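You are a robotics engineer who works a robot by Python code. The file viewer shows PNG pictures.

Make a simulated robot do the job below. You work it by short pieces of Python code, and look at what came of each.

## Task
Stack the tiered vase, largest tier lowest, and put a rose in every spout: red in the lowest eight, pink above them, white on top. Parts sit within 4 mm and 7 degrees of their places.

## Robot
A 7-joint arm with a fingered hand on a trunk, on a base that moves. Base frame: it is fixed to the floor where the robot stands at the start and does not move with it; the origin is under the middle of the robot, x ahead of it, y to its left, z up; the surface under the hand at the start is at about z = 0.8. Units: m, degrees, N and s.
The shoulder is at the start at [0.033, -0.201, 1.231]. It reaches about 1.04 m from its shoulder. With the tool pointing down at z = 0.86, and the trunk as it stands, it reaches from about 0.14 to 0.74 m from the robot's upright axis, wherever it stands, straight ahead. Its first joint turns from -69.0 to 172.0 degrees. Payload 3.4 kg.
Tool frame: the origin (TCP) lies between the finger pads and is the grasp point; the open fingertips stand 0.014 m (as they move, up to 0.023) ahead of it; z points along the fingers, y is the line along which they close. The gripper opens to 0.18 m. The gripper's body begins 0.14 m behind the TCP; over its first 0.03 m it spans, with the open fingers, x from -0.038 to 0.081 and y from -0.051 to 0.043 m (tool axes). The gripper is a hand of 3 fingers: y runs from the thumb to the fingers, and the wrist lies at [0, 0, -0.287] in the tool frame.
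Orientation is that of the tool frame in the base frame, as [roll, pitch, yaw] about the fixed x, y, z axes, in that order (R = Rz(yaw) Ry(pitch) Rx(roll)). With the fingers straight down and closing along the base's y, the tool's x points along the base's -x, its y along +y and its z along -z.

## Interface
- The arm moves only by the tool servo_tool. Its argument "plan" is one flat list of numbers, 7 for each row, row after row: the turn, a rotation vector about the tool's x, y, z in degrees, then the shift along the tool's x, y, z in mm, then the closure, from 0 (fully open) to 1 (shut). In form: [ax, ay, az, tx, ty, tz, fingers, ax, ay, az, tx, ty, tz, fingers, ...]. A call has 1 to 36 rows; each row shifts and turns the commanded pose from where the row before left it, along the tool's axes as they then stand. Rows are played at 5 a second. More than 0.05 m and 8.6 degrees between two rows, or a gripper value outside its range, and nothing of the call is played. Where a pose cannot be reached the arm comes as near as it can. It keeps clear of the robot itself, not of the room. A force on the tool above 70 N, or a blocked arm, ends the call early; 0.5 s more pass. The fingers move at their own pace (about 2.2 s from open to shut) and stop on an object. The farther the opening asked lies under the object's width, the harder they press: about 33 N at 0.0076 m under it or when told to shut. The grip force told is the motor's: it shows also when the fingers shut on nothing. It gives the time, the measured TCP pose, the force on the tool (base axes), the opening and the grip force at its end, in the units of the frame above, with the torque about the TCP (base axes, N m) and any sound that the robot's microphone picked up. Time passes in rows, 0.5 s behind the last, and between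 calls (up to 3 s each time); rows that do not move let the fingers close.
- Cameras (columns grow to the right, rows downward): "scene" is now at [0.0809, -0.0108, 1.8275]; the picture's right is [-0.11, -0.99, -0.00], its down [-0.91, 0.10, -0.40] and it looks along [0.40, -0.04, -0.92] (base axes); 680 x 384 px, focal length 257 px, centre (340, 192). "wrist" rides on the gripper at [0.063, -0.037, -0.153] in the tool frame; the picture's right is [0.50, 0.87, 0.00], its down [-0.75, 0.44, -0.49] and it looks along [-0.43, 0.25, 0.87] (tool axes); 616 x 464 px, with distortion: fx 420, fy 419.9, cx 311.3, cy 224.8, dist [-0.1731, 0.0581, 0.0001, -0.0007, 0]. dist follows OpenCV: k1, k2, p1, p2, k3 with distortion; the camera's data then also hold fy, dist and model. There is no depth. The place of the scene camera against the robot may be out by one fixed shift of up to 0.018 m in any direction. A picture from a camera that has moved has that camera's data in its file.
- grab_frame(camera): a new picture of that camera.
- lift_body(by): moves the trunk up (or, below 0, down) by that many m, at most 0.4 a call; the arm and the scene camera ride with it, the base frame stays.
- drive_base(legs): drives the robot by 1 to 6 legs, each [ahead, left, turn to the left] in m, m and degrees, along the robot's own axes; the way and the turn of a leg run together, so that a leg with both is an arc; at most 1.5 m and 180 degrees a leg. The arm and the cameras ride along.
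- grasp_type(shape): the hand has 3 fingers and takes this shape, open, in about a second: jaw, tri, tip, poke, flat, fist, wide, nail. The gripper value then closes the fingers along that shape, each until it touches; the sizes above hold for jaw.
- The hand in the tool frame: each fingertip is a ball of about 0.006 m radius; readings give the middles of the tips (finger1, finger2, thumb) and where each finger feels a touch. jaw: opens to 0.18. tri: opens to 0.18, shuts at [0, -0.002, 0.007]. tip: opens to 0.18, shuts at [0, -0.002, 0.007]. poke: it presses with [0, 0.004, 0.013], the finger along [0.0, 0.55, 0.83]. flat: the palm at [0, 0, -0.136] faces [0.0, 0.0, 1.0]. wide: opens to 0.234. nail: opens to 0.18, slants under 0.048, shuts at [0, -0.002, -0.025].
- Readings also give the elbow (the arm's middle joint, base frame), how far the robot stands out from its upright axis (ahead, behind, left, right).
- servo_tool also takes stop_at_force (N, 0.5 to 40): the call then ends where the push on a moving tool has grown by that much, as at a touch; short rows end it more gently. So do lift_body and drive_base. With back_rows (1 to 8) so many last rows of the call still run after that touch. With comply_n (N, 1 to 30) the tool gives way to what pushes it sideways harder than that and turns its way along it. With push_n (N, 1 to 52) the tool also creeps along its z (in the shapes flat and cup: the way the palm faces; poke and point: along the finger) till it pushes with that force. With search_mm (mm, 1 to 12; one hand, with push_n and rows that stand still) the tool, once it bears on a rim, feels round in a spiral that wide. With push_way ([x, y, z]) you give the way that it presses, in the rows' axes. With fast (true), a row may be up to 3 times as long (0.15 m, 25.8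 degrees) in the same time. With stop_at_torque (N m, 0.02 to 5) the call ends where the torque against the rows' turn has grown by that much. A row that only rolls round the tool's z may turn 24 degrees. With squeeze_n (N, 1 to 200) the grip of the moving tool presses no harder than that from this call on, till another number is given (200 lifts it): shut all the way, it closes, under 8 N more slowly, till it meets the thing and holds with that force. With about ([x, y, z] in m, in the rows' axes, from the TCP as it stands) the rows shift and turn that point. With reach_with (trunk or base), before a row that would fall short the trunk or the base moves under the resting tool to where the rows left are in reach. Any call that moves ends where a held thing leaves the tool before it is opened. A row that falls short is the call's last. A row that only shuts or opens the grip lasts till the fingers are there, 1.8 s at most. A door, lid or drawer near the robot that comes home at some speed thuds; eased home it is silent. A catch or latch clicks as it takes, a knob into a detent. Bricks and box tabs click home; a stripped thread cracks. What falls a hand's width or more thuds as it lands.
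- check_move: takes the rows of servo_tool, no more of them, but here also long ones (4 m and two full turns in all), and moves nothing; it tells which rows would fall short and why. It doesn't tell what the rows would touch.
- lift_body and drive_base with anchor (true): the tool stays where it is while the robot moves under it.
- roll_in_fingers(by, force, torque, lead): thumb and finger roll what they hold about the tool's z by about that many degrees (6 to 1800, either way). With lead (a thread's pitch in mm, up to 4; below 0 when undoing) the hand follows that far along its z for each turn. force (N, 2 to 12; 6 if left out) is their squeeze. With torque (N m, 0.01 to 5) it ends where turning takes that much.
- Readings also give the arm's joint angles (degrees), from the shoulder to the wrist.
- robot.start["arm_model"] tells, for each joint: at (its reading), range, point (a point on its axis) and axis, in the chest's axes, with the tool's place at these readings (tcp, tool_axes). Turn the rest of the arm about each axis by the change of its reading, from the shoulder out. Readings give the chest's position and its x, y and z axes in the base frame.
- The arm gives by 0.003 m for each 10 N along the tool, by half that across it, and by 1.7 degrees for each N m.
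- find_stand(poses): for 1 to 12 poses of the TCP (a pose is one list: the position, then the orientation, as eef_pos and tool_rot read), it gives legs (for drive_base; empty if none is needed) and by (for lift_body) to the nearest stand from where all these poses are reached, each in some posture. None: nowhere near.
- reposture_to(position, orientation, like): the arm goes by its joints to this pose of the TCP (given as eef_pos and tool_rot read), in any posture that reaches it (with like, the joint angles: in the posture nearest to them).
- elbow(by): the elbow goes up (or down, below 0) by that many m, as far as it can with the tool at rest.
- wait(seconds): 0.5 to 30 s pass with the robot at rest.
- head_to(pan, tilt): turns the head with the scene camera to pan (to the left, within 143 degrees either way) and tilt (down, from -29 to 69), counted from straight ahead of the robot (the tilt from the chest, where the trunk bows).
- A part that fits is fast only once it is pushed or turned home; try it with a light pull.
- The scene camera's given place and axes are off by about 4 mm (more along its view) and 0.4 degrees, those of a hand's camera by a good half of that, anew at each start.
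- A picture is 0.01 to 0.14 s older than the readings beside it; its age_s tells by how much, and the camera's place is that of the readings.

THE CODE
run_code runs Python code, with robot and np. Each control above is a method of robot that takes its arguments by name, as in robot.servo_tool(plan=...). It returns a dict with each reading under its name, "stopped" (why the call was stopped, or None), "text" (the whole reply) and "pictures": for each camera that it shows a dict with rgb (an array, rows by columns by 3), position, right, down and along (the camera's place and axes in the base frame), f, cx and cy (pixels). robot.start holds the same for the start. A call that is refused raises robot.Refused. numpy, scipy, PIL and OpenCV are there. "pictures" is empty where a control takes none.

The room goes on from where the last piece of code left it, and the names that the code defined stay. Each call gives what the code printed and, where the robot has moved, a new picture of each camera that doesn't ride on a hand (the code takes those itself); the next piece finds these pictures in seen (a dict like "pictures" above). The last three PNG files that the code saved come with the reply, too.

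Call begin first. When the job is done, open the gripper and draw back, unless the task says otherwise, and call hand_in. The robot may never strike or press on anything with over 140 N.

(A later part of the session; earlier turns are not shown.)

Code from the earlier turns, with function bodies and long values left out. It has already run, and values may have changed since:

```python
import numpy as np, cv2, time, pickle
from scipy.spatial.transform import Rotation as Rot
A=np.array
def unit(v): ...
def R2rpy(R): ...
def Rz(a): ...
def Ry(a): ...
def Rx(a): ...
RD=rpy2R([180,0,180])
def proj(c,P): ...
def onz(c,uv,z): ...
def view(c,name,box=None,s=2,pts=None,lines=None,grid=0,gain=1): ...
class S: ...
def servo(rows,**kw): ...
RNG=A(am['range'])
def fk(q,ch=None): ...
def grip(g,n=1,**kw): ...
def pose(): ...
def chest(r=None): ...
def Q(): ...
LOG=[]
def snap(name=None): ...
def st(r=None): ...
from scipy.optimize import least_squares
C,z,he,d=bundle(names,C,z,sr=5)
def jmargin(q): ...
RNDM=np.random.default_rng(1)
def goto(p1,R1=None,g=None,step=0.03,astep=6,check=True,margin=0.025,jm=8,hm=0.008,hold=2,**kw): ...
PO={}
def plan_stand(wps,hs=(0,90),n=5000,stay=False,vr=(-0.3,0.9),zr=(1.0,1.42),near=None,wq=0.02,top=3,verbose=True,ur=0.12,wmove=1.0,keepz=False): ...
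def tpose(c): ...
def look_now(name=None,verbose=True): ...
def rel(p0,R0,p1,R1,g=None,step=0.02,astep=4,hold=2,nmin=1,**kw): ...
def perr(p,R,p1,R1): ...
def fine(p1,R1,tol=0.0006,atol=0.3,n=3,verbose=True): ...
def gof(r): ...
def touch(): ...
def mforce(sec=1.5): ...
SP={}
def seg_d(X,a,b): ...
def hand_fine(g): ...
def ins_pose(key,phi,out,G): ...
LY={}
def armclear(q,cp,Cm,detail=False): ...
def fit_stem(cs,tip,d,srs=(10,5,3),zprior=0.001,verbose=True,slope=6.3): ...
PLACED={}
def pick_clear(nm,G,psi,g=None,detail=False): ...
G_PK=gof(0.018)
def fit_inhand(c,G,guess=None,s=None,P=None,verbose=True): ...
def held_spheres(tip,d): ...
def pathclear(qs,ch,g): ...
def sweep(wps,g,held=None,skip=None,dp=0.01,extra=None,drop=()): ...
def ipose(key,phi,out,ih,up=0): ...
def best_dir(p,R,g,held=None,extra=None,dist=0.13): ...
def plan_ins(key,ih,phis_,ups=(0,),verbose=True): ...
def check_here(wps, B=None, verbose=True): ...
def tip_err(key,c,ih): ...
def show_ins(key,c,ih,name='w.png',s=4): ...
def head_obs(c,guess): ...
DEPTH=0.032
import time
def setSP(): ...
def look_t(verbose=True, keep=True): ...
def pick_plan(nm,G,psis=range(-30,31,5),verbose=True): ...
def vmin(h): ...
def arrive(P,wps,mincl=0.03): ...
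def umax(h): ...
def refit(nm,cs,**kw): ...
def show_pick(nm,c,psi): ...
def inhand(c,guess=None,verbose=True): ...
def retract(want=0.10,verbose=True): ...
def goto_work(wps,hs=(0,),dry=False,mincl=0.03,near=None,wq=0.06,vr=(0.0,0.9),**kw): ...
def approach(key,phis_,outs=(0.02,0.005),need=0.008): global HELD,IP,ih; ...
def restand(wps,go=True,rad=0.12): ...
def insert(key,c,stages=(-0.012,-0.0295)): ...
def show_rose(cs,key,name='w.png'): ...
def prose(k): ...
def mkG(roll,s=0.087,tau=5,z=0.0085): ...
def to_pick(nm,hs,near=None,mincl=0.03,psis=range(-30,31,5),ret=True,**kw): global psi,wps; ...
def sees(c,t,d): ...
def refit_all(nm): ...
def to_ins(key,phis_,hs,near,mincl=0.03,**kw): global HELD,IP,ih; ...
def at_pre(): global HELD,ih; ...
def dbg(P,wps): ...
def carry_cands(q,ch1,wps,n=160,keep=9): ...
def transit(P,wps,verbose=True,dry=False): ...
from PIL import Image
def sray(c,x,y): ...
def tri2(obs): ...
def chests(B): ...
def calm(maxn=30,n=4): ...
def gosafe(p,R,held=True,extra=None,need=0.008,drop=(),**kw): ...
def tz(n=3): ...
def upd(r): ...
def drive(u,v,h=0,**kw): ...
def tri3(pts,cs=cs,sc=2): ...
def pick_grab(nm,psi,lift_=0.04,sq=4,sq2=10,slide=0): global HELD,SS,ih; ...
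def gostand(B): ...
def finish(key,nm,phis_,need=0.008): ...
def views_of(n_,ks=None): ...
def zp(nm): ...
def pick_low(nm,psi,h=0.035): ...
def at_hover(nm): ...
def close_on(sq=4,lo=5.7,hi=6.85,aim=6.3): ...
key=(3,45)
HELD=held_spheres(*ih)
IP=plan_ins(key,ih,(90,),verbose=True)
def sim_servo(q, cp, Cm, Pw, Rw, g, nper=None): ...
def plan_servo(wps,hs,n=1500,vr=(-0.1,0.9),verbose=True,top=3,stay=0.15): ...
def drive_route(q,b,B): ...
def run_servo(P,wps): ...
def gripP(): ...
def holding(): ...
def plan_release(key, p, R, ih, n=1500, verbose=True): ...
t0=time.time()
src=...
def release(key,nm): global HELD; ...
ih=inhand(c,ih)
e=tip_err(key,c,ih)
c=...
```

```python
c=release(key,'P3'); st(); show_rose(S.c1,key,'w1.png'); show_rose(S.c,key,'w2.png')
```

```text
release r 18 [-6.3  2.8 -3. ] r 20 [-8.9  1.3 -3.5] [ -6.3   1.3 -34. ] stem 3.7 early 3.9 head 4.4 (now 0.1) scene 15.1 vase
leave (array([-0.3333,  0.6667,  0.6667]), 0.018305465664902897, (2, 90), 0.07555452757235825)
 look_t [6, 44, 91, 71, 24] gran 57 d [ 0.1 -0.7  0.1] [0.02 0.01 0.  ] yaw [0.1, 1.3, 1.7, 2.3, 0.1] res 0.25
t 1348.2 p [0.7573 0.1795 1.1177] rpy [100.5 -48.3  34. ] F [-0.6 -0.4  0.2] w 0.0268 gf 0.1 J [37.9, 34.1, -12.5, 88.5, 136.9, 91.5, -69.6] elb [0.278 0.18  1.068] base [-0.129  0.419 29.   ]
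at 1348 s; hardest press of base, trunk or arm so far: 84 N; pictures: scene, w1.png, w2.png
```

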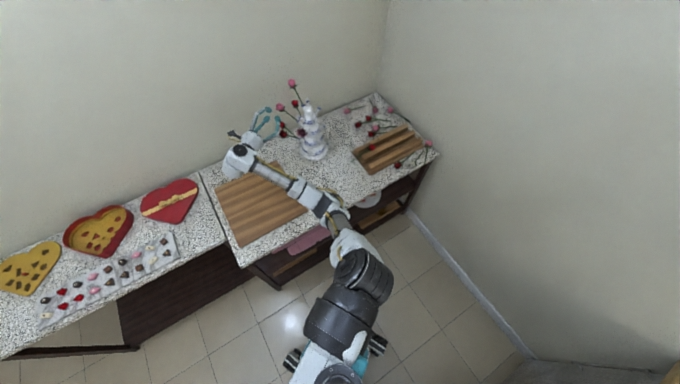

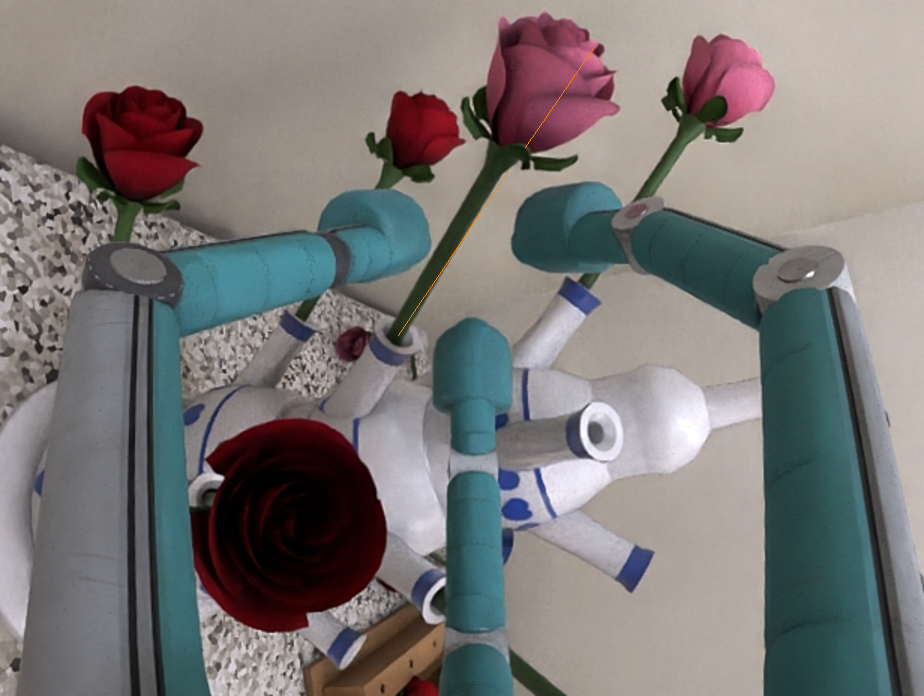

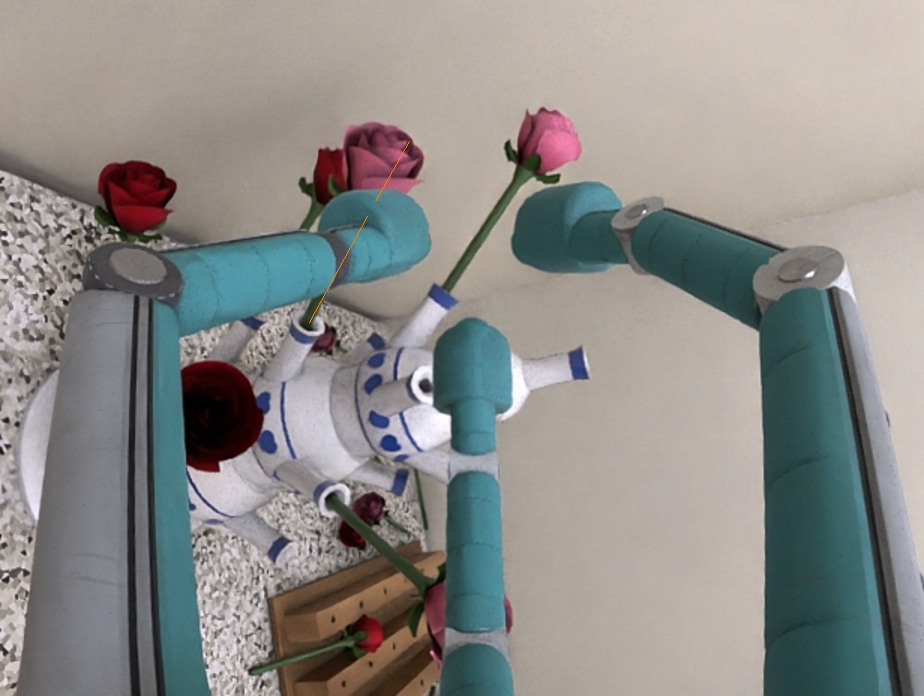

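```python
t,d=LY['R1']; hd=t+d*0.13; t2=t.copy(); t2[2]=0.8026; t2[1]-=0.002; LY['R1']=(t2,unit(hd-t2))
fs=fit_stem([S.c,S.pk],*LY['R1'],srs=(8,4,3),zprior=0.002,slope=19.5); 
if fs is not None: LY['R1']=fs
res=[]
for s_ in (0.022,0.026,0.03,0.034,0.038):
    for tau in (0,5,10,15,20):
        for r_ in (0.014,0.016):
            dd=pick_clear('R1',mkG(0,s_,tau=tau,z=0.007),0,g=gof(r_),detail=True); res.append((round(min(dd['table']-0.006,dd['rack'])*1000,1),s_,tau,r_,round((dd['table']-0.006)*1000,1),round(dd['rack']*1000,1)))
print(sorted(res)[::-1][:8])
```

```text
stem n [37, 0] tips [True, False] tip [ 573.2 -111.4  802.5] az -92.9 slope 19.5 res 0.08 dia 4.0
[(-0.7, 0.022, 0, 0.014, -0.7, 1.1), (-1.3, 0.026, 0, 0.014, 0.6, -1.3), (-1.3, 0.022, 0, 0.016, -1.3, 0.2), (-2.7, 0.022, 5, 0.014, 0.3, -2.7), (-2.9, 0.026, 0, 0.016, 0.0, -2.9), (-3.7, 0.03, 0, 0.014, 1.9, -3.7), (-3.7, 0.022, 5, 0.016, -0.2, -3.7), (-3.8, 0.038, 0, 0.014, 4.6, -3.8)]
at 1348 s; hardest press of base, trunk or arm so far: 84 N; pictures: none, as the robot has not moved
```

```python
res=[]
for roll in (0,180):
  for s_ in (0.022,0.026,0.03,0.034,0.038,0.042,0.046):
    for tau in (-25,-20,-15,-10,-5,0):
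      for psi_ in (-10,0,10):
            dd=pick_clear('R1',mkG(roll,s_,tau=tau,z=0.0075),psi_,g=gof(0.0145),detail=True); res.append((round(min(dd['table']-0.006,dd['rack'])*1000,1),roll,s_,tau,psi_,round((dd['table']-0.006)*1000,1),round(dd['rack']*1000,1)))
for x in sorted(res)[::-1][:10]: print(x)
```

```text
(1.9, 0, 0.03, -10, -10, 1.9, 2.4)
(1.5, 0, 0.026, -5, -10, 1.5, 1.6)
(1.3, 0, 0.03, -5, -10, 2.9, 1.3)
(1.2, 0, 0.022, 0, -10, 1.2, 2.7)
(1.0, 180, 0.03, -15, 10, 1.0, 1.3)
(1.0, 0, 0.03, -15, -10, 1.0, 3.4)
(0.6, 180, 0.034, -25, 10, 0.6, 1.3)
(0.6, 180, 0.026, -10, 10, 0.6, 2.1)
(0.6, 0, 0.034, -15, 0, 0.6, 1.1)
(0.6, 0, 0.026, 0, -10, 2.6, 0.6)
at 1348 s; hardest press of base, trunk or arm so far: 84 N; pictures: none, as the robot has not moved
```

```python
t,d=LY['R1']; hc_=t+d*0.129; print(hc_)
wps=[(A([hc_[0],hc_[1],0.97]),RD),(A([hc_[0],hc_[1],0.86]),RD),(A([hc_[0]-0.01,hc_[1]+0.16,0.86]),RD)]
retract(); t0=time.time(); P=plan_servo(wps,(30,45,60),vr=(-0.1,0.6)); print(time.time()-t0)
```

```text
[ 0.567  -0.2329  0.8455]
no retract
3.5204925537109375
at 1348 s; hardest press of base, trunk or arm so far: 84 N; pictures: none, as the robot has not moved
```

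```python
src=r'''
def retract(want=0.10,verbose=True,n=600,toR=None,go=True):
    p,R=pose(); ch=chest(); q=Q(); pf,Rf,_,_=fk(q,ch); c00=sweep([(p,R),(p,R)],S.g,HELD)[0]; rg=RNDM
    O=np.c_[rg.uniform(-0.42,0.0,n),rg.uniform(-0.16,0.16,n),rg.uniform(-0.03,0.2,n)]; V=rg.normal(0,0.45,(n,3))*(rg.random((n,1))<0.7)
    if toR is not None: V=V*0.6+Rot.from_matrix(toR@R.T).as_rotvec()*rg.uniform(0,0.7,(n,1))
    Rv=Rot.from_rotvec(V).as_matrix(); cp=np.tile(ch[0],(n,1)); Cm=np.tile(ch[1],(n,1,1))
    q1,jm,cl,jump,tr=sim_servo(np.tile(q,(n,1)),cp,Cm,[pf+O],[Rv@Rf],S.g)
    ce=pathclear(q1,ch,S.g); cd=np.min([pathclear(q1,(ch[0]+A([-0.08,x,0]),ch[1]),S.g) for x in ((-0.4,-0.3,-0.2,-0.1,0) if p[1]>0 else (0,0.1,0.2,0.3,0.4))],0) if abs(p[1])>0.05 else ce
    ok=(jm>min(14,jmargin(q)-1))&(cl>min(0.04,armclear(q[None],*ch)[0]-0.002))&(jump<16)&(p[0]+O[:,0]>0.3)
    sc=np.minimum(ce,want)+np.minimum(cd,want)-0.05*np.linalg.norm(O,axis=1)+0.0012*np.minimum(jmargin(q1),32)-0.008*np.linalg.norm(V,axis=1)
    if toR is not None: sc-=0.02*Rot.from_matrix(Rv@R@toR.T).magnitude()
    best=None; k=0
    for i in np.argsort(-sc):
        if not ok[i]: continue
        c,_=sweep([(p,R),(p+O[i],Rv[i]@R)],S.g,HELD,dp=0.02); k+=1
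        if c>=min(0.025,c00-0.002) and (best is None or sc[i]+min(c,0.04)>best[0]): best=(sc[i]+min(c,0.04),i,c)
        if k>25 and best is not None or k>120: break
    if best is None: print('no retract'); return None
    i=best[1]
    if verbose: print('retract',O[i].round(2),np.degrees(V[i]).round(0),'sweep %.3f end %.3f drive %.3f'%(best[2],ce[i],cd[i]),q1[i].round(0))
    if go: return goto(p+O[i],Rv[i]@R,hm=-0.02,margin=0.018,step=0.02,astep=4,jm=6)
'''
exec(src); open('lib2.py','a').write(src)
r=retract(toR=RD); st(); t0=time.time(); P=plan_servo(wps,(30,45,60),vr=(-0.1,0.6)); print(time.time()-t0)
```

```text
retract [-0.04 -0.13  0.17] [  3. -36. -16.] sweep 0.062 end 0.115 drive 0.115 [ 42.  41.  -8.  89. 119.  92. -46.]
t 1350.9 p [0.7185 0.05   1.2838] rpy [ 44.1 -75.4  69.7] F [ 0.4 -1.3  0.4] w 0.0268 gf 0.1 J [41.7, 40.9, -8.2, 89.2, 119.8, 93.1, -46.5] elb [0.298 0.143 1.107] base [-0.129  0.419 29.   ] 
2.3493032455444336
at 1351 s; hardest press of base, trunk or arm so far: 84 N; pictures: scene
```

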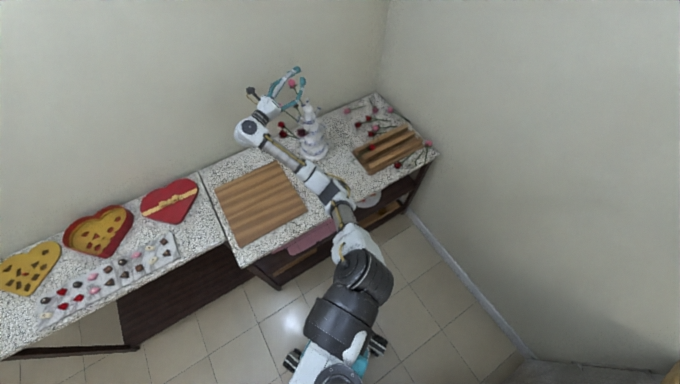

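```python
RNG[2,1]=15
r=goto_work(wps,hs=(30,),near=A([45,105,-95,80,-30,45,75.]),wq=0.03,vr=(-0.1,0.6)); st()
if r is not None:
    grip(gof(0.034),1); upd(robot.head_to(pan=-55,tilt=60)); c=look_now('h'); view(c,'w.png',s=2,gain=1.2,lines=[A([t,t+d*0.129])])
```

```text
B [ 0.025  0.372 30.     1.305] q [ 45. 115. -84.  71. -59.  63.  70.] [ 41. 107. -83.  91. -74.  50.  99.] jm 32 cl 0.094
transit via [-0.13  0.42 29.  ] [-0.01 -0.04  0.09  0.  ] [ 44. 120. -77.  65. -57.  75.  63.] clearance 0.094  drive 0.134
from here: jm 27 cl 0.094 jump 5 [ 40. 107. -82.  91. -74.  50.  99.]
t 1369.7 p [ 0.5677 -0.2327  0.9692] rpy [-180.     0.  -179.7] F [-0.8 -0.3  0.3] w 0.0272 gf 0.1 J [42.2, 114.9, -81.6, 71.8, -57.9, 63.0, 69.7] elb [ 0.243 -0.149  1.41 ] base [ 0.018  0.373 29.2  ] 
loc n 433 d [-0.9  1.   0.4] [-0.01 -0.13  0.11] res px 0.05
at 1372 s; hardest press of base, trunk or arm so far: 84 N; pictures: scene, w.png
```

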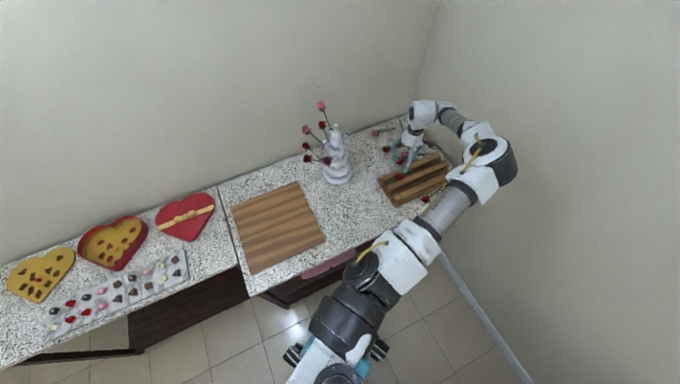

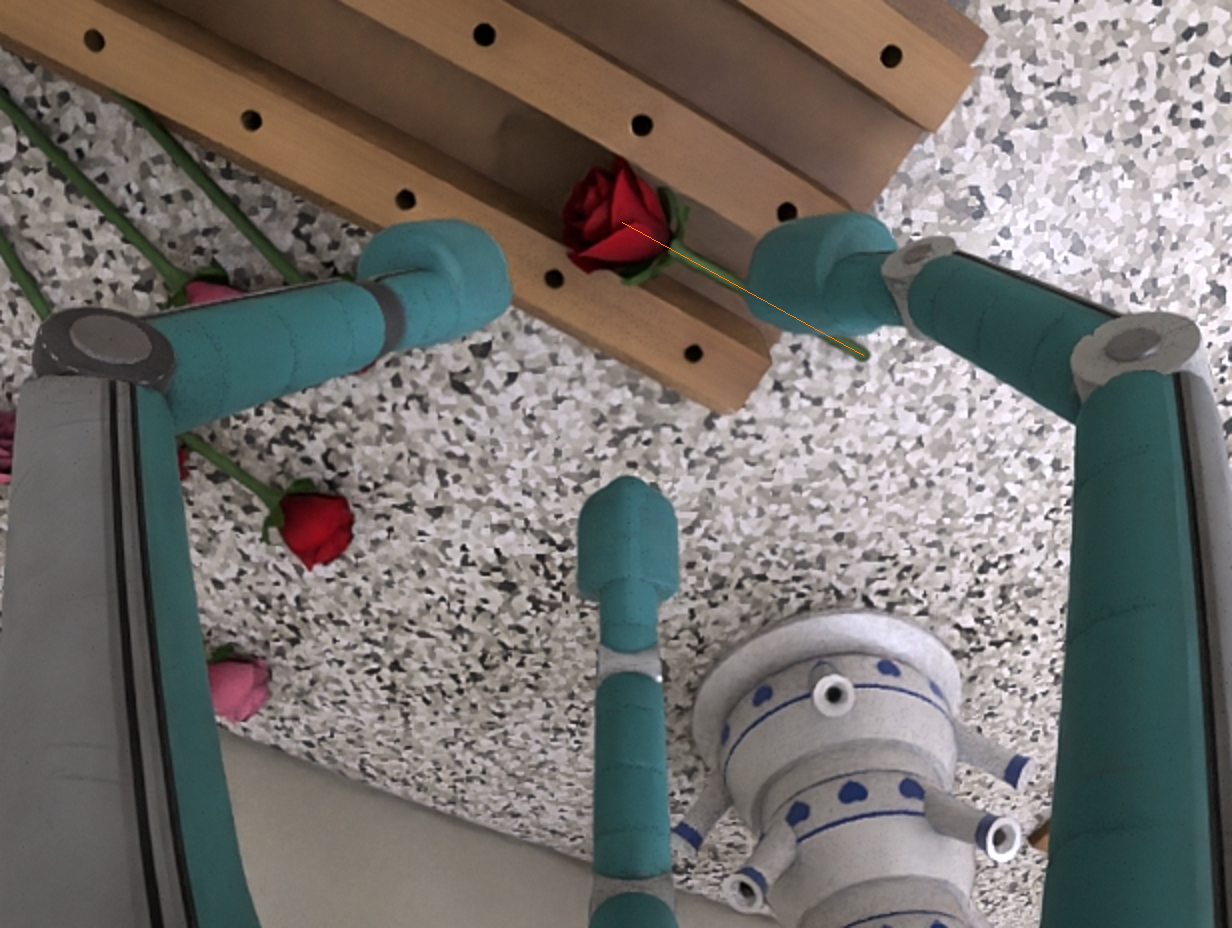

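```python
hc_=A([0.566,-0.2345,0.846]); pg=A([hc_[0],hc_[1],0.8595])
goto(pg+A([0,0,0.035]),RD,step=0.012); calm(n=3); c=fine(pg+A([0,0,0.03]),RD,tol=0.001,n=2)
r=rel(*tpose(c),pg,RD,step=0.003,stop_at_force=2.0); c=look_now(verbose=False); print(perr(*tpose(c),pg,RD),mforce(0.7),touch())
if not r['stopped']:
    grip(gof(0.028),2,squeeze_n=3); grip(1.0,5,squeeze_n=3); print(touch(),(A(S.r['fingertips'])*1000).round(1).tolist(),S.r['gripper_width'],S.r['gripper_force'],mforce(0.7))
view(snap(),'w.png',s=1.5,gain=1.3)
```

```text
fine [-1.5  1.   4.7] [ 0.06  0.09 -0.2 ] nloc 292
 fine [0.3 0.1 0.3] [ 0.07  0.08 -0.2 ] nloc 284
(array([ 0.9,  0.6, -0.6]), array([ 0.  , -0.12,  0.23])) [ 0.0643  0.113  -0.02  ] {}
{'touch': [[0.0136, 0.0088, 0.0085], [-0.0131, 0.0099, 0.0076], [-0.0001, -0.0163, 0.0077]]} [[18.4, 11.3, 7.5], [-18.2, 11.8, 7.4], [0.1, -19.9, 7.3]] 0.03 2.7 [0.3509 0.0677 0.39  ]
at 1382 s; hardest press of base, trunk or arm so far: 84 N; pictures: scene, w.png
```

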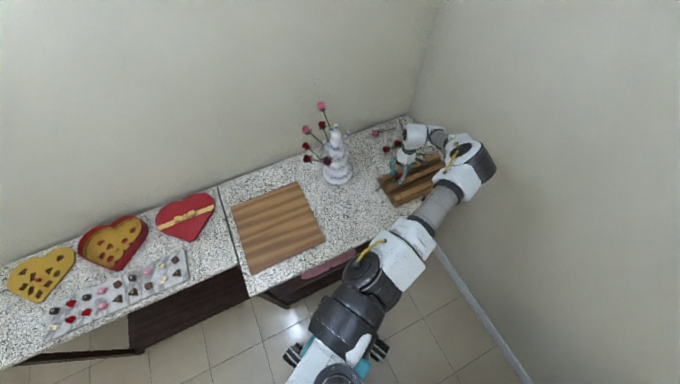

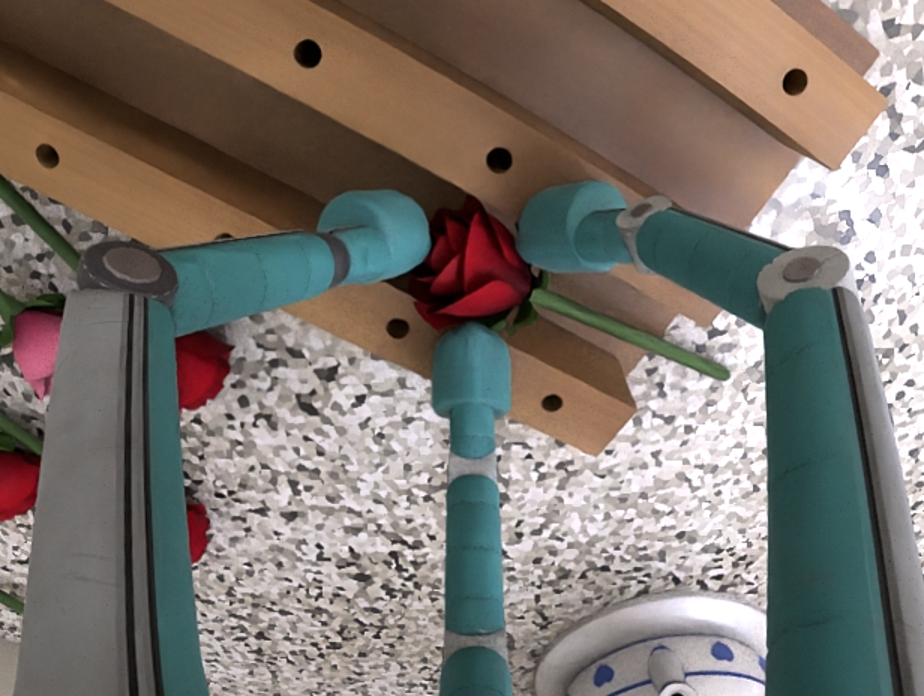

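```python
p,R=pose(); r=rel(p,R,p+A([0,0,0.008]),R,step=0.002,stop_at_force=3); print(touch(),S.r['gripper_width'],S.r['contact_force'])
if not r['stopped'] and S.r['gripper_width']>0.024:
    p,R=pose(); r=rel(p,R,p+A([0,0.15,0]),R,step=0.005,hold=0,stop_at_force=3); print(touch(),S.r['gripper_width'])
    if not r['stopped']:
        p,R=pose(); hcn=p-A([0,0,0.0135]); R2=Rx(12.5)@R; print('tip dir',Rx(12.5)@(-d))
        p2=A([p[0]-0.01,p[1],0.8185])+Rx(12.5)@A([0,0,0.0135])
        r=rel(p,R,p2,R2,step=0.003,astep=1.5,stop_at_force=2); print(touch(),S.r['gripper_width'],mforce(0.6))
        grip(gof(0.034),2); p,R=pose(); rel(p,R,p-R[:,2]*0.03+A([0,0,0.05]),R,step=0.008)
calm(n=3); st(); c=look_now('h'); view(c,'w.png',s=2,gain=1.2)
```

```text
{'touch': [[0.0144, 0.0086, 0.0081], [-0.0133, 0.0099, 0.0081], [-0.0001, -0.0147, 0.0081]]} 0.0297 [0.1, -1.2, -1.5]
{'touch': [[0.0128, 0.009, 0.0081], [-0.014, 0.0101, 0.0078], [-0.0002, -0.0151, 0.0087]]} 0.0282
tip dir [ 0.0478  0.9914 -0.1221]
{'touch': [[0.013, 0.0091, 0.0079], [-0.0144, 0.0098, 0.0081], [-0.0005, -0.0159, 0.0093]]} 0.0283 [-0.3176  0.039  -0.16  ]
t 1398.8 p [ 0.5562 -0.0949  0.912 ] rpy [ 168.     0.1 -179.7] F [ 0.8 -0.9  0.9] w 0.0551 gf 0.0 J [45.2, 112.6, -87.5, 85.4, -51.7, 54.7, 75.4] elb [ 0.25  -0.153  1.393] base [ 0.018  0.373 29.2  ] 
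loc n 420 d [-0.8 -0.2  0.6] [ 0.01 -0.06  0.04] res px 0.04
at 1399 s; hardest press of base, trunk or arm so far: 84 N; pictures: scene, w.png
```

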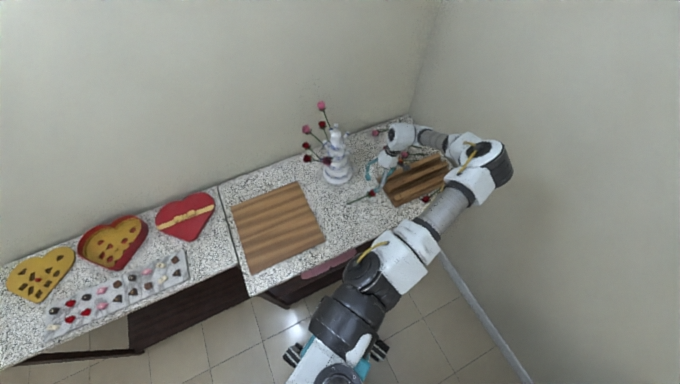

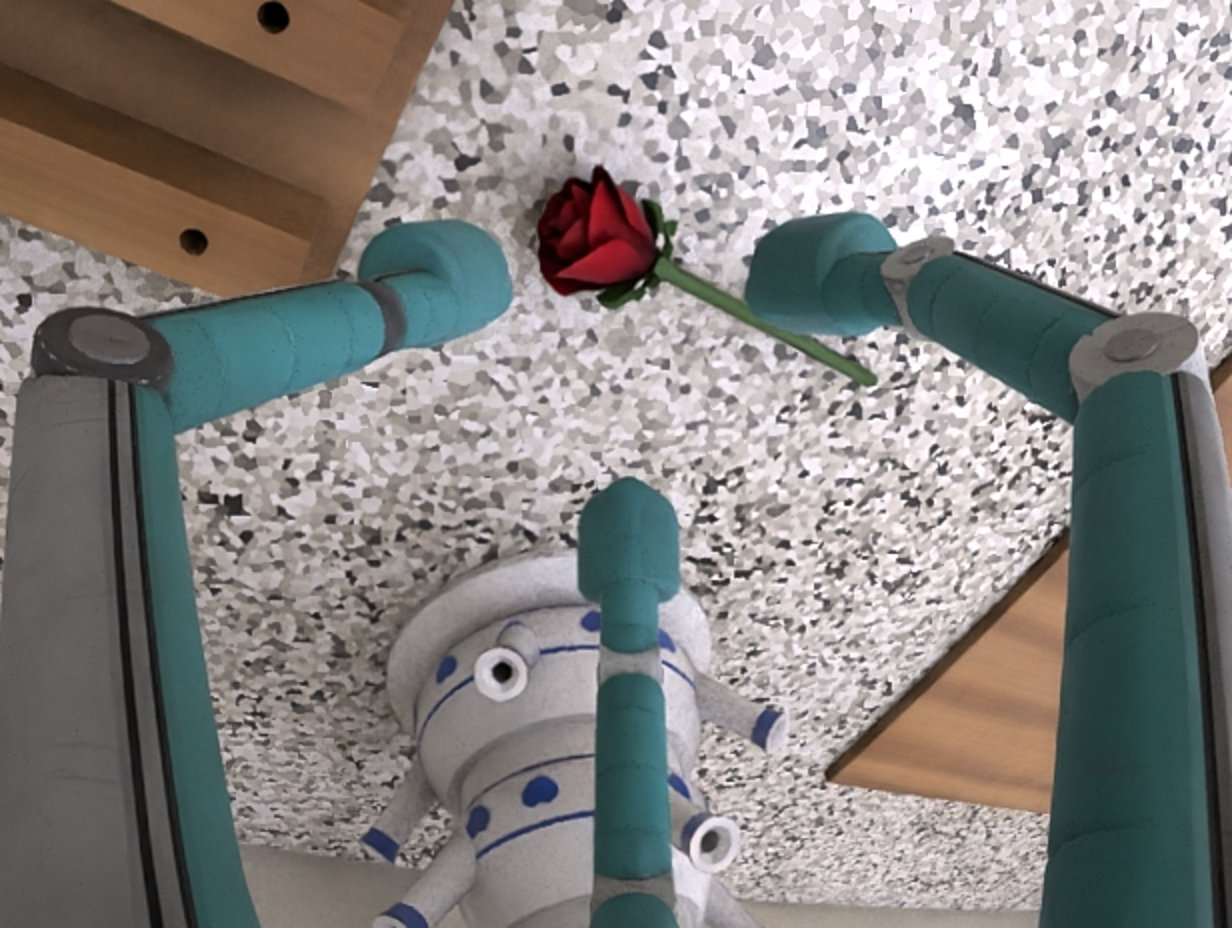

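```python
tp_=onz(c,(874/2,382/2),0.8026) if False else None
def ray_z(c,px,z):
    s=least_squares(lambda x:proj(c,A([x[0],x[1],z]))[0]-A(px),[0.56,0.0]); return A([*s.x,z])
t=ray_z(c,(872/2,381/2),0.8026); k_=ray_z(c,(668/2,270/2),0.8148); print(t,k_,np.linalg.norm(k_-t))
LY['R1']=fit_stem([c],t,unit(k_-t),zprior=0.0002,slope=6.7,tipz=0.8026)
s_=open('lib2.py').read(); s_='def pick_grab'+s_.split('def pick_grab')[-1].split('\ndef ')[0]
src=s_.replace("lo=4.6,hi=6.2,aim=5.6","lo=5.0,hi=6.3,aim=5.8")+'\n'
exec(src); open('lib2.py','a').write(src)
GT=mkG(0,0.085,tau=12,z=0.0066); G=GT; nm='R1'; psi,wps=pick_plan(nm,G); print(check_here(wps))
w2=[ins_pose((1,315),-70,0.08,G),ins_pose((1,315),-70,-DEPTH,G)]
for hs in ((0,),(30,),(60,)): plan_stand(w2,hs=hs,keepz=True,near=Q(),top=2,wq=0.02,vr=(-0.15,0.9))
```

```text
[0.5625 0.0466 0.8026] [ 0.5572 -0.0569  0.8148] 0.10438440646482414
stem n [37] tips [True] tip [562.3  46.1 802.6] az -92.5 slope 6.7 res 0.08 dia 5.0
R1 psi 0 clear 58.2 vase table 10.2 hover sweep (0.04400756155273539, 'table')
from here: jm 34 cl 0.069 jump 6 [ 49. 102. -92.  89. -71.  47.   9.]
(np.float64(34.400000000000006), np.float64(0.0693979293314149))
B [0.087 0.123 0.    1.305] q0 [ 69.  55. -81.  83. 116. -14.  90.] q1 [  72.   54. -102.   91.  114.    5.   95.] jm 45 cl 0.087 jump 6 sc 45.0
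B [0.087 0.139 0.    1.305] q0 [ 71.  56. -84.  81. 127. -16.  80.] q1 [ 65.  55. -89.  88. 126.  -2.  79.] jm 37 cl 0.088 jump 4 sc 44.9
B [-0.057  0.008 30.     1.305] q0 [ 64.  73. -81.  78. 116.  -5.  99.] q1 [  73.   69. -106.   84.  125.   13.   97.] jm 39 cl 0.061 jump 11 sc 46.4
B [-0.077  0.037 30.     1.305] q0 [ 55.  71. -65.  68. 129. -15.  81.] q1 [ 47.  69. -67.  76. 130.  -1.  79.] jm 34 cl 0.088 jump 4 sc 46.0
B [ 0.025 -0.034 60.     1.305] q0 [  44.  114. -101.   88.  -96.  -33.  -25.] q1 [  49.  104. -115.   92.  -77.  -43.  -47.] jm 32 cl 0.088 jump 7 sc 46.2
B [ 0.025 -0.023 60.     1.305] q0 [  42.  114. -101.   87.  -97.  -34.  -24.] q1 [  47.  105. -114.   91.  -79.  -44.  -45.] jm 33 cl 0.088 jump 6 sc 46.2
at 1399 s; hardest press of base, trunk or arm so far: 84 N; pictures: none, as the robot has not moved
```

```python
src=r'''
def jmargin(q): return np.minimum(np.minimum(q-RNG[:,0],RNG[:,1]-q).min(-1),np.abs(q[...,5])+6)
'''
exec(src); open('lib2.py','a').write(src)
grip(G_PK,1); p,R=pose(); r=gosafe(*wps[0],need=0.02)
if r: 
    calm(n=3); c=at_hover(nm)
    if c is not None:
        Image.open('w.png').save('w0.png'); ok=pick_grab(nm,psi); print(ok); st(); view(S.pk,'w.png',s=1.5,gain=1.3)
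        if ok:
            key=(1,315); IP=plan_ins(key,ih,range(-90,-54,5))
            for hs in ((0,),(30,),(60,)): plan_stand(IP['wps'],hs=hs,keepz=True,near=Q(),top=2,wq=0.02,vr=(-0.15,0.9))
```

```text
loc n 326 d [ 0.7  1.7 -0.3] [0.06 0.01 0.02] res px 0.05
stem n [21] tips [False] tip [562.2  46.1 802.6] az -92.4 slope 6.7 res 0.06 dia 5.0
R1 shift 0.0 mm, 0.1 deg
loc n 276 d [ 0.6 -0.2  0.5] [ 0.08 -0.01  0.08] res px 0.06
stem n [44] tips [True] tip [562.3  46.1 802.6] az -92.5 slope 6.7 res 0.12 dia 5.1
R1 shift 0.1 mm, 0.0 deg
{'table': 10.2, 'head': 1.8}
at stem [ 0.  -0.5 -0.1] [-0.25  0.15 -0.17] [555.9 -39.3 819. ]
 pinch z 5.0 contacts 3.0 w 0.0091 gf 4.3 {'touch': [[0.0051, 0.0007, 0.0037], [-0.0076, -0.0005, 0.0049], [-0.0002, -0.0056, 0.0056]]}
 firm: z 5.0 contacts 3.0 w 0.0079 gf 10.1
s 0.0855
inhand n 31 tip True [-84.6  -4.8  16.8] yaw 1.3 dtau -4.1 dx [ 0.  -0.5  0.1] tip px [225.6 301.2]
(array([372.2,  90.4]), 7532) w 0.008 {'touch': [None, [-0.002, 0.0014, 0.0052], [-0.0005, -0.0051, 0.0058]]}
True
t 1422.6 p [ 0.5569 -0.0399  0.859 ] rpy [179.9   4.9 -92.7] F [-0.1  0.8  0.3] w 0.008 gf 10.0 J [49.1, 106.6, -87.4, 92.6, -72.3, 51.3, 10.5] elb [ 0.276 -0.152  1.357] base [ 0.018  0.373 29.2  ] 
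[(-90, 0, 22, 'vase'), (-85, 0, 20, 'vase'), (-80, 0, 20, 'vase'), (-75, 0, 21, 'vase'), (-70, 0, 22, 'vase'), (-65, 0, 21, 'vase'), (-60, 0, 14, 'vase'), (-55, 0, 7, 'vase')]
phi -85 up 0 clear 20.2 vase in (array([-0.4082, -0.8165,  0.4082]), 0.02357938562333584, 'vase', 0.0817409138879699) out (array([-0.6667, -0.6667,  0.3333]), 0.013454712235742999, 'own', 0.08575654407473168)
B [0.037 0.103 0.    1.301] q0 [ 40.  47. -28.  67. 127. -48.  53.] q1 [ 24.  53. -24.  82. 131. -39.  50.] jm 33 cl 0.045 jump 5 sc 35.8
B [0.02  0.133 0.    1.301] q0 [ 44.  43. -24.  56. 123. -56.  50.] q1 [ 27.  49. -20.  75. 128. -46.  49.] jm 35 cl 0.045 jump 5 sc 35.6
B [ 0.025  0.239 30.     1.301] q0 [  60.   83. -113.   31. -136.  -78.   12.] q1 [  53.   91. -114.   51. -128.  -74.   -3.] jm 28 cl 0.045 jump 3 sc 37.3
B [ 0.025  0.238 30.     1.301] q0 [  56.   84. -107.   31. -138.  -77.   13.] q1 [  47.   91. -109.   51. -128.  -74.   -3.] jm 26 cl 0.045 jump 3 sc 35.2
B [-0.076 -0.082 60.     1.301] q0 [  30.  104. -104.   68.  -96.  -63.  -16.] q1 [  25.  102. -106.   80.  -86.  -70.  -31.] jm 41 cl 0.045 jump 4 sc 40.5
B [ 0.025 -0.091 60.     1.301] q0 [  29.  111. -109.   88.  -90.  -70.  -31.] q1 [  25.  105. -114.   97.  -84.  -79.  -44.] jm 33 cl 0.045 jump 3 sc 40.4
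at 1423 s; hardest press of base, trunk or arm so far: 84 N; pictures: scene, w0.png, w.png
```

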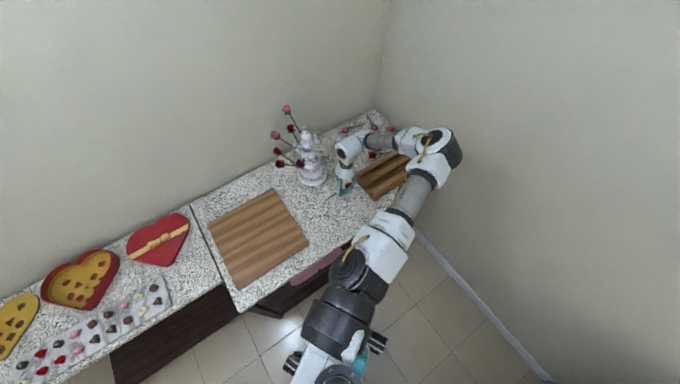

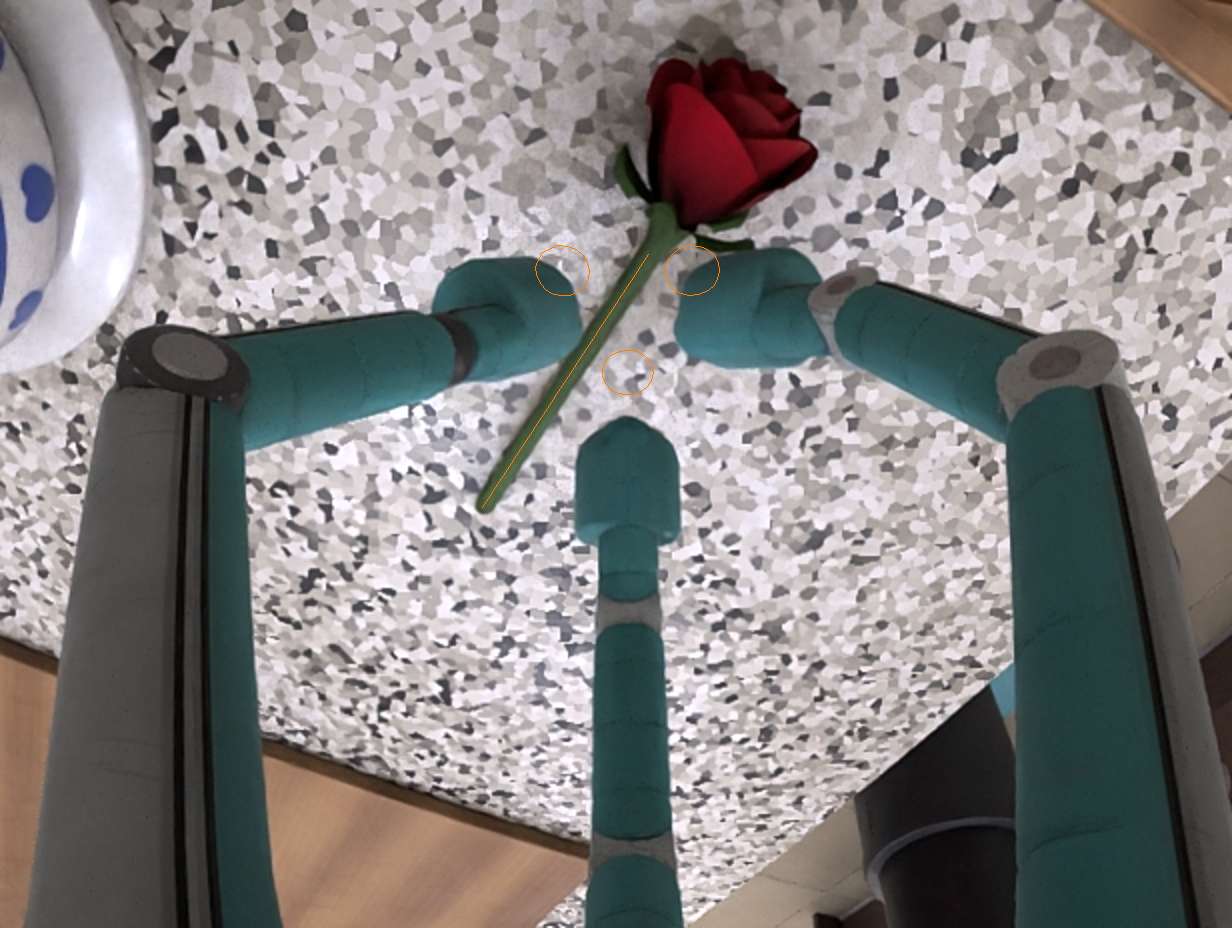

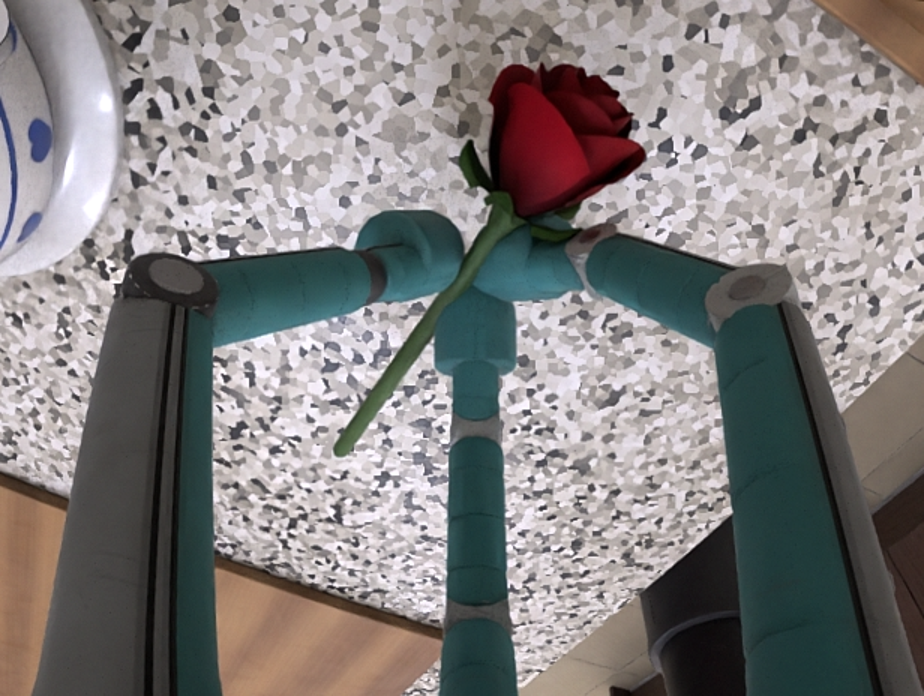

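```python
p,R=pose(); r=gosafe(p+A([-0.02,0,0.1]),R,need=0.002); print(touch())
c=to_ins(key,(-75,),(30,45),A([45,98,-108,60,-110,-65,-5.]),mincl=0.035,vr=(0.0,0.5),wq=0.03)
```

```text
{'touch': [None, [-0.0027, 0.0021, 0.0052], [0.0, -0.0055, 0.0049]]}
phi -75 clear 20.5 [-0.41 -0.82  0.41] [-0.67 -0.67  0.33]
retract [-0.09  0.15  0.08] [11. 24. -6.] sweep 0.092 end 0.103 drive 0.103 [ 50. 110. -69. 107. -57.  84.  31.]
B [ 0.017  0.182 45.     1.303] q [  33.  106. -108.   61. -111.  -67.   -4.] [  30.  106. -115.   74. -101.  -72.  -20.] jm 32 cl 0.077
transit via [-0.08  0.3  29.2 ] [-0.17  0.1   0.11 27.99] [  25.  125.  -96.   85. -132.  -80.   -8.] clearance 0.097  drive 0.082
refused it found no way there; nothing moved [  25.  125.  -96.   85. -132.  -80.   -8.]
from here: jm 22 cl 0.077 jump 3 [  29.  106. -113.   75. -101.  -71.  -20.]
t 1455.1 p [ 0.807  -0.2128  1.0001] rpy [-114.2  -48.6  -32.9] F [-0.5 -0.8 -0.8] w 0.0062 gf 9.8 J [30.6, 105.7, -105.4, 62.4, -110.0, -66.2, -5.8] elb [ 0.407 -0.248  1.365] base [ 0.016  0.178 44.6  ] 
 look_t [27, 47, 56, 26, 0] gran 179 d [-0.2  0.1  0.3] [ 0.01 -0.04  0.01] yaw [-0.1, 1.3, 1.6, 1.8, 0.1] res 0.25
inhand n 31 tip False [-83.8   7.5  14.6] yaw -6.4 dtau -2.5 dx [-0.1 -0.6  0.1] tip px None
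(array([366.4,  79.7]), 6317) 0.0062 9.7 {'touch': [None, None, [-0.0002, -0.0028, 0.001]]}
check the rose
at 1456 s; hardest press of base, trunk or arm so far: 84 N; pictures: scene, w.png
```

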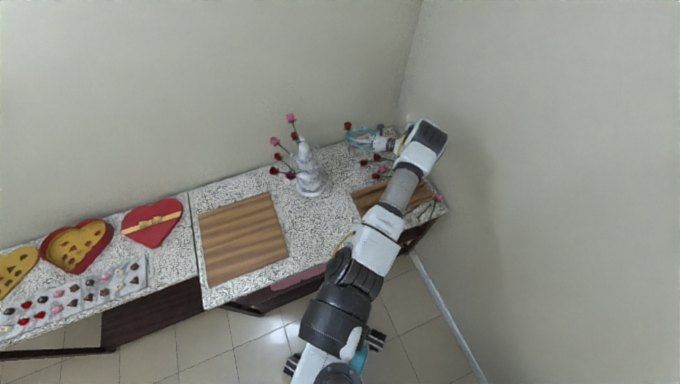

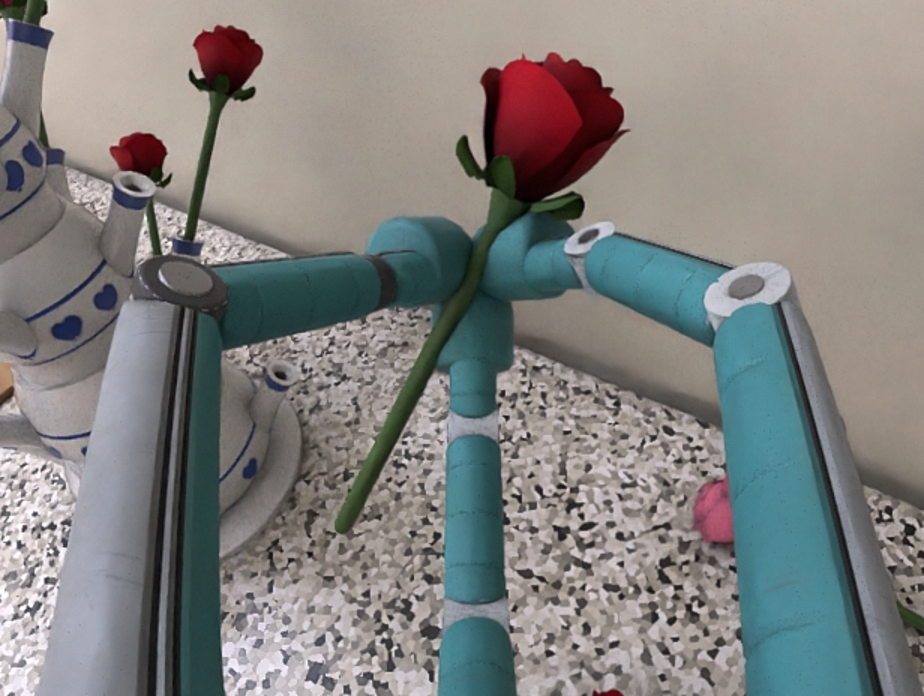

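```python
src=r'''
def inhand(c,guess=None,verbose=True):
    P=gripP(); r=fit_inhand(c,G,guess,SS,P=P,verbose=False)
    if r is None or not S.tipseen:
        for tau in (-12,0,12,22,-22):
            d=Ry(tau)@A([1.,0,0]); r2=fit_inhand(c,G,(P-SS*d,d),SS,P=P,verbose=False)
            if r2 is not None and S.tipseen: r=r2; break
    if r is not None:
        seen=S.tipseen; r=fit_inhand(c,G,r,SS,P=P,verbose=verbose) or r
    return r
'''
exec(src); open('lib2.py','a').write(src)
c=S.c; ih=inhand(c,ih); HELD=held_spheres(*ih); IP=plan_ins(key,ih,range(-90,-49,5))
for ph in (-75,-70,-65,-60): 
    I2=plan_ins(key,ih,(ph,),verbose=False); print(ph,end=' '); check_here(I2['wps'])
```

```text
inhand n 31 tip True [-83.6   1.  -17.1] yaw -2.0 dtau -24.0 dx [-0.1 -0.6  0.1] tip px [226.3 351.9]
[(-90, 0, -51, 'rack'), (-85, 0, -34, 'rack'), (-80, 0, -16, 'rack'), (-75, 0, 0, 'rack'), (-70, 0, 2, 'vase'), (-65, 0, 2, 'vase'), (-60, 0, 3, 'vase'), (-55, 0, 4, 'vase'), (-50, 0, -3, 'vase')]
phi -60 up 0 clear 3.5 vase in (array([-0.4082, -0.8165,  0.4082]), 0.023717914268374444, 'vase', 0.08207559757707222) out (array([ 0.    , -0.7071,  0.7071]), 0.012552166171909889, 'own', 0.0704765757686055)
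-75 from here: jm 26 cl -0.001 jump 9 [  40.  101. -118.   72.  -83.  -73.  -26.]
-70 from here: jm 29 cl 0.015 jump 10 [  40.  104. -115.   78.  -81.  -67.  -31.]
-65 from here: jm 30 cl 0.029 jump 11 [  41.  107. -113.   84.  -78.  -62.  -38.]
-60 from here: jm 32 cl 0.043 jump 10 [  41.  109. -111.   89.  -73.  -57.  -45.]
at 1456 s; hardest press of base, trunk or arm so far: 84 N; pictures: none, as the robot has not moved
```

```python
def repivot(ih,deg):
    P=ih[0]+ih[1]*SS; d=Ry(deg)@ih[1]; return P-d*SS,d
ihB=repivot(ih,16); print(ihB)
for ph in (-70,-65,-60):
    wA=[ipose(key,ph,o,ih) for o in (0.02,0,-0.017)]; wB=[wA[-1],ipose(key,ph,-0.017,ihB)]; wC=[wB[-1],ipose(key,ph,-DEPTH,ihB)]
    print(ph,sweep(wA,0.97),sweep(wB,0.97),sweep(wC,0.97),sweep([pose(),(wA[0][0]+IP['ein']*0.13,wA[0][1]),wA[0]],0.97,HELD),check_here([(wA[0][0]+IP['ein']*0.13,wA[0][1])]+wA+wC))
```

```text
(array([-0.0853,  0.001 ,  0.0066]), array([ 0.997 , -0.0355, -0.0692]))
from here: jm 29 cl 0.026 jump 15 [  46.   96. -111.   72.  -96.  -49.  -26.]
-70 (0.016056297808885574, 'vase') (0.016056297808885574, 'vase') (0.020233223676681518, 'vase') (0.01873502929508686, 'vase') (np.float64(28.523627043366957), np.float64(0.025998952695981126))
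from here: jm 31 cl 0.041 jump 15 [  45.   98. -108.   78.  -91.  -43.  -32.]
-65 (0.015835719645023345, 'vase') (0.015835719645023345, 'vase') (0.021764580622315406, 'vase') (0.01873502929508686, 'vase') (np.float64(30.864524250834094), np.float64(0.040626817566273676))
from here: jm 33 cl 0.047 jump 15 [  45.  100. -107.   82.  -83.  -37.  -40.]
-60 (0.014736799985170364, 'vase') (0.015581096053123474, 'vase') (0.01572473020851612, 'vase') (0.0171531722843647, 'vase') (np.float64(32.901344225342925), np.float64(0.04682682915722429))
at 1456 s; hardest press of base, trunk or arm so far: 84 N; pictures: none, as the robot has not moved
```

```python
src=r'''
def repivot(ih,deg):
    P=ih[0]+ih[1]*SS; d=Ry(deg)@ih[1]; return P-d*SS,d
def approach2(key,phi,ein,outs=(0.018,0.005)):
    global ih,HELD
    p1,R1=ipose(key,phi,0.02,ih)
    if gosafe(p1+ein*0.13,R1,need=0.012) is None: return None
    if gosafe(p1+ein*0.03,R1,need=0.008) is None: return None
    calm(n=3); c=look_t(); i2=inhand(c,ih)
    if i2 is None or not S.tipseen or np.linalg.norm(i2[0]-ih[0])>0.008: print('check the rose'); return None
    ih=i2; HELD=held_spheres(*ih)
    for o in outs:
        r=rel(*tpose(c),*ipose(key,phi,o,ih),step=0.005,stop_at_force=2.5)
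        if r['stopped']: return None
        c=look_t(); i2=inhand(c,ih)
        if i2 is not None and S.tipseen and np.linalg.norm(i2[0]-ih[0])<0.005: ih=i2; HELD=held_spheres(*ih)
        else: print('kept the earlier in-hand pose')
        e=tip_err(key,c,ih); print('out %.1f'%(e[0]*1000),(e[1]*1000).round(1),'ang %.1f'%e[2],'w',S.r['gripper_width'],S.r['gripper_force'])
    show_ins(key,c,ih); return c
def half_turn(key,c,deg,o=-0.017):
    global ih,HELD
    phi=IP['phi']; dax=SP[key][1]
    r=rel(*tpose(c),*ipose(key,phi,o,ih),step=0.002,stop_at_force=2.0); c=look_t(False); e=tip_err(key,c,ih); print('half: out %.1f'%(e[0]*1000),(e[1]*1000).round(1),mforce(0.6).round(2))
    if r['stopped']: return None
    n=int(np.ceil(abs(deg)/6)); i0=ih
    for j in range(n):
        ih=repivot(i0,deg*(j+1)/n); r=rel(*tpose(c),*ipose(key,phi,o,ih),step=0.001,astep=1.0,stop_at_force=2.0); f=mforce(0.6); c=look_t(False)
        print(' turned',round(deg*(j+1)/n,1),f.round(2),head_obs(c,(367,85)),touch(),'yaws',[round(float(R2rpy(PO[k][1])[2]),1) for k in PO])
        if r['stopped'] or np.linalg.norm(f)>1.8: return None
    HELD=held_spheres(*ih); return c
'''
exec(src); open('lib2.py','a').write(src)
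IP['phi']=-65; c=approach2(key,-65,IP['ein']); st()
```

```text
look_t [21, 14, 15, 0, 0] gran 107 d [-0.1  0.3  0.7] [ 0.   -0.01  0.01] yaw [-0.1, 1.8, 1.3, 1.8, 0.1] res 0.26
inhand n 31 tip True [-83.2   1.8 -18. ] yaw -2.5 dtau -25.2 dx [-0.  -0.3  0.1] tip px [227.8 353.3]
 look_t [16, 10, 13, 0, 0] gran 96 d [-0.1  0.1  0.3] [ 0.   -0.01  0.01] yaw [-0.3, 1.1, 0.7, 1.8, 0.1] res 0.27
inhand n 31 tip True [-83.3   1.8 -17.9] yaw -2.5 dtau -24.8 dx [-0.  -0.4  0.1] tip px [227.8 353.3]
out 17.5 [ 0.8  0.2 -0.3] ang 0.1 w 0.0062 9.8
 look_t [18, 10, 18, 0, 0] gran 105 d [0.  0.3 0.3] [ 0.   -0.01  0.  ] yaw [-0.2, 1.0, 0.6, 1.8, 0.1] res 0.3
inhand n 31 tip True [-83.2   1.7 -18.3] yaw -2.4 dtau -25.2 dx [-0.  -0.2  0. ] tip px [227.7 353.7]
out 5.4 [-1.1 -1.4 -0.1] ang 0.2 w 0.0062 10.3
t 1464.3 p [ 0.8539 -0.0992  0.9371] rpy [-98.4 -51.3 -66. ] F [ 0.7 -0.1  0. ] w 0.0062 gf 10.3 J [42.6, 93.7, -113.7, 78.6, -68.3, -62.6, -46.1] elb [ 0.438 -0.227  1.295] base [ 0.016  0.178 44.6  ]
at 1464 s; hardest press of base, trunk or arm so far: 84 N; pictures: scene, w.png
```

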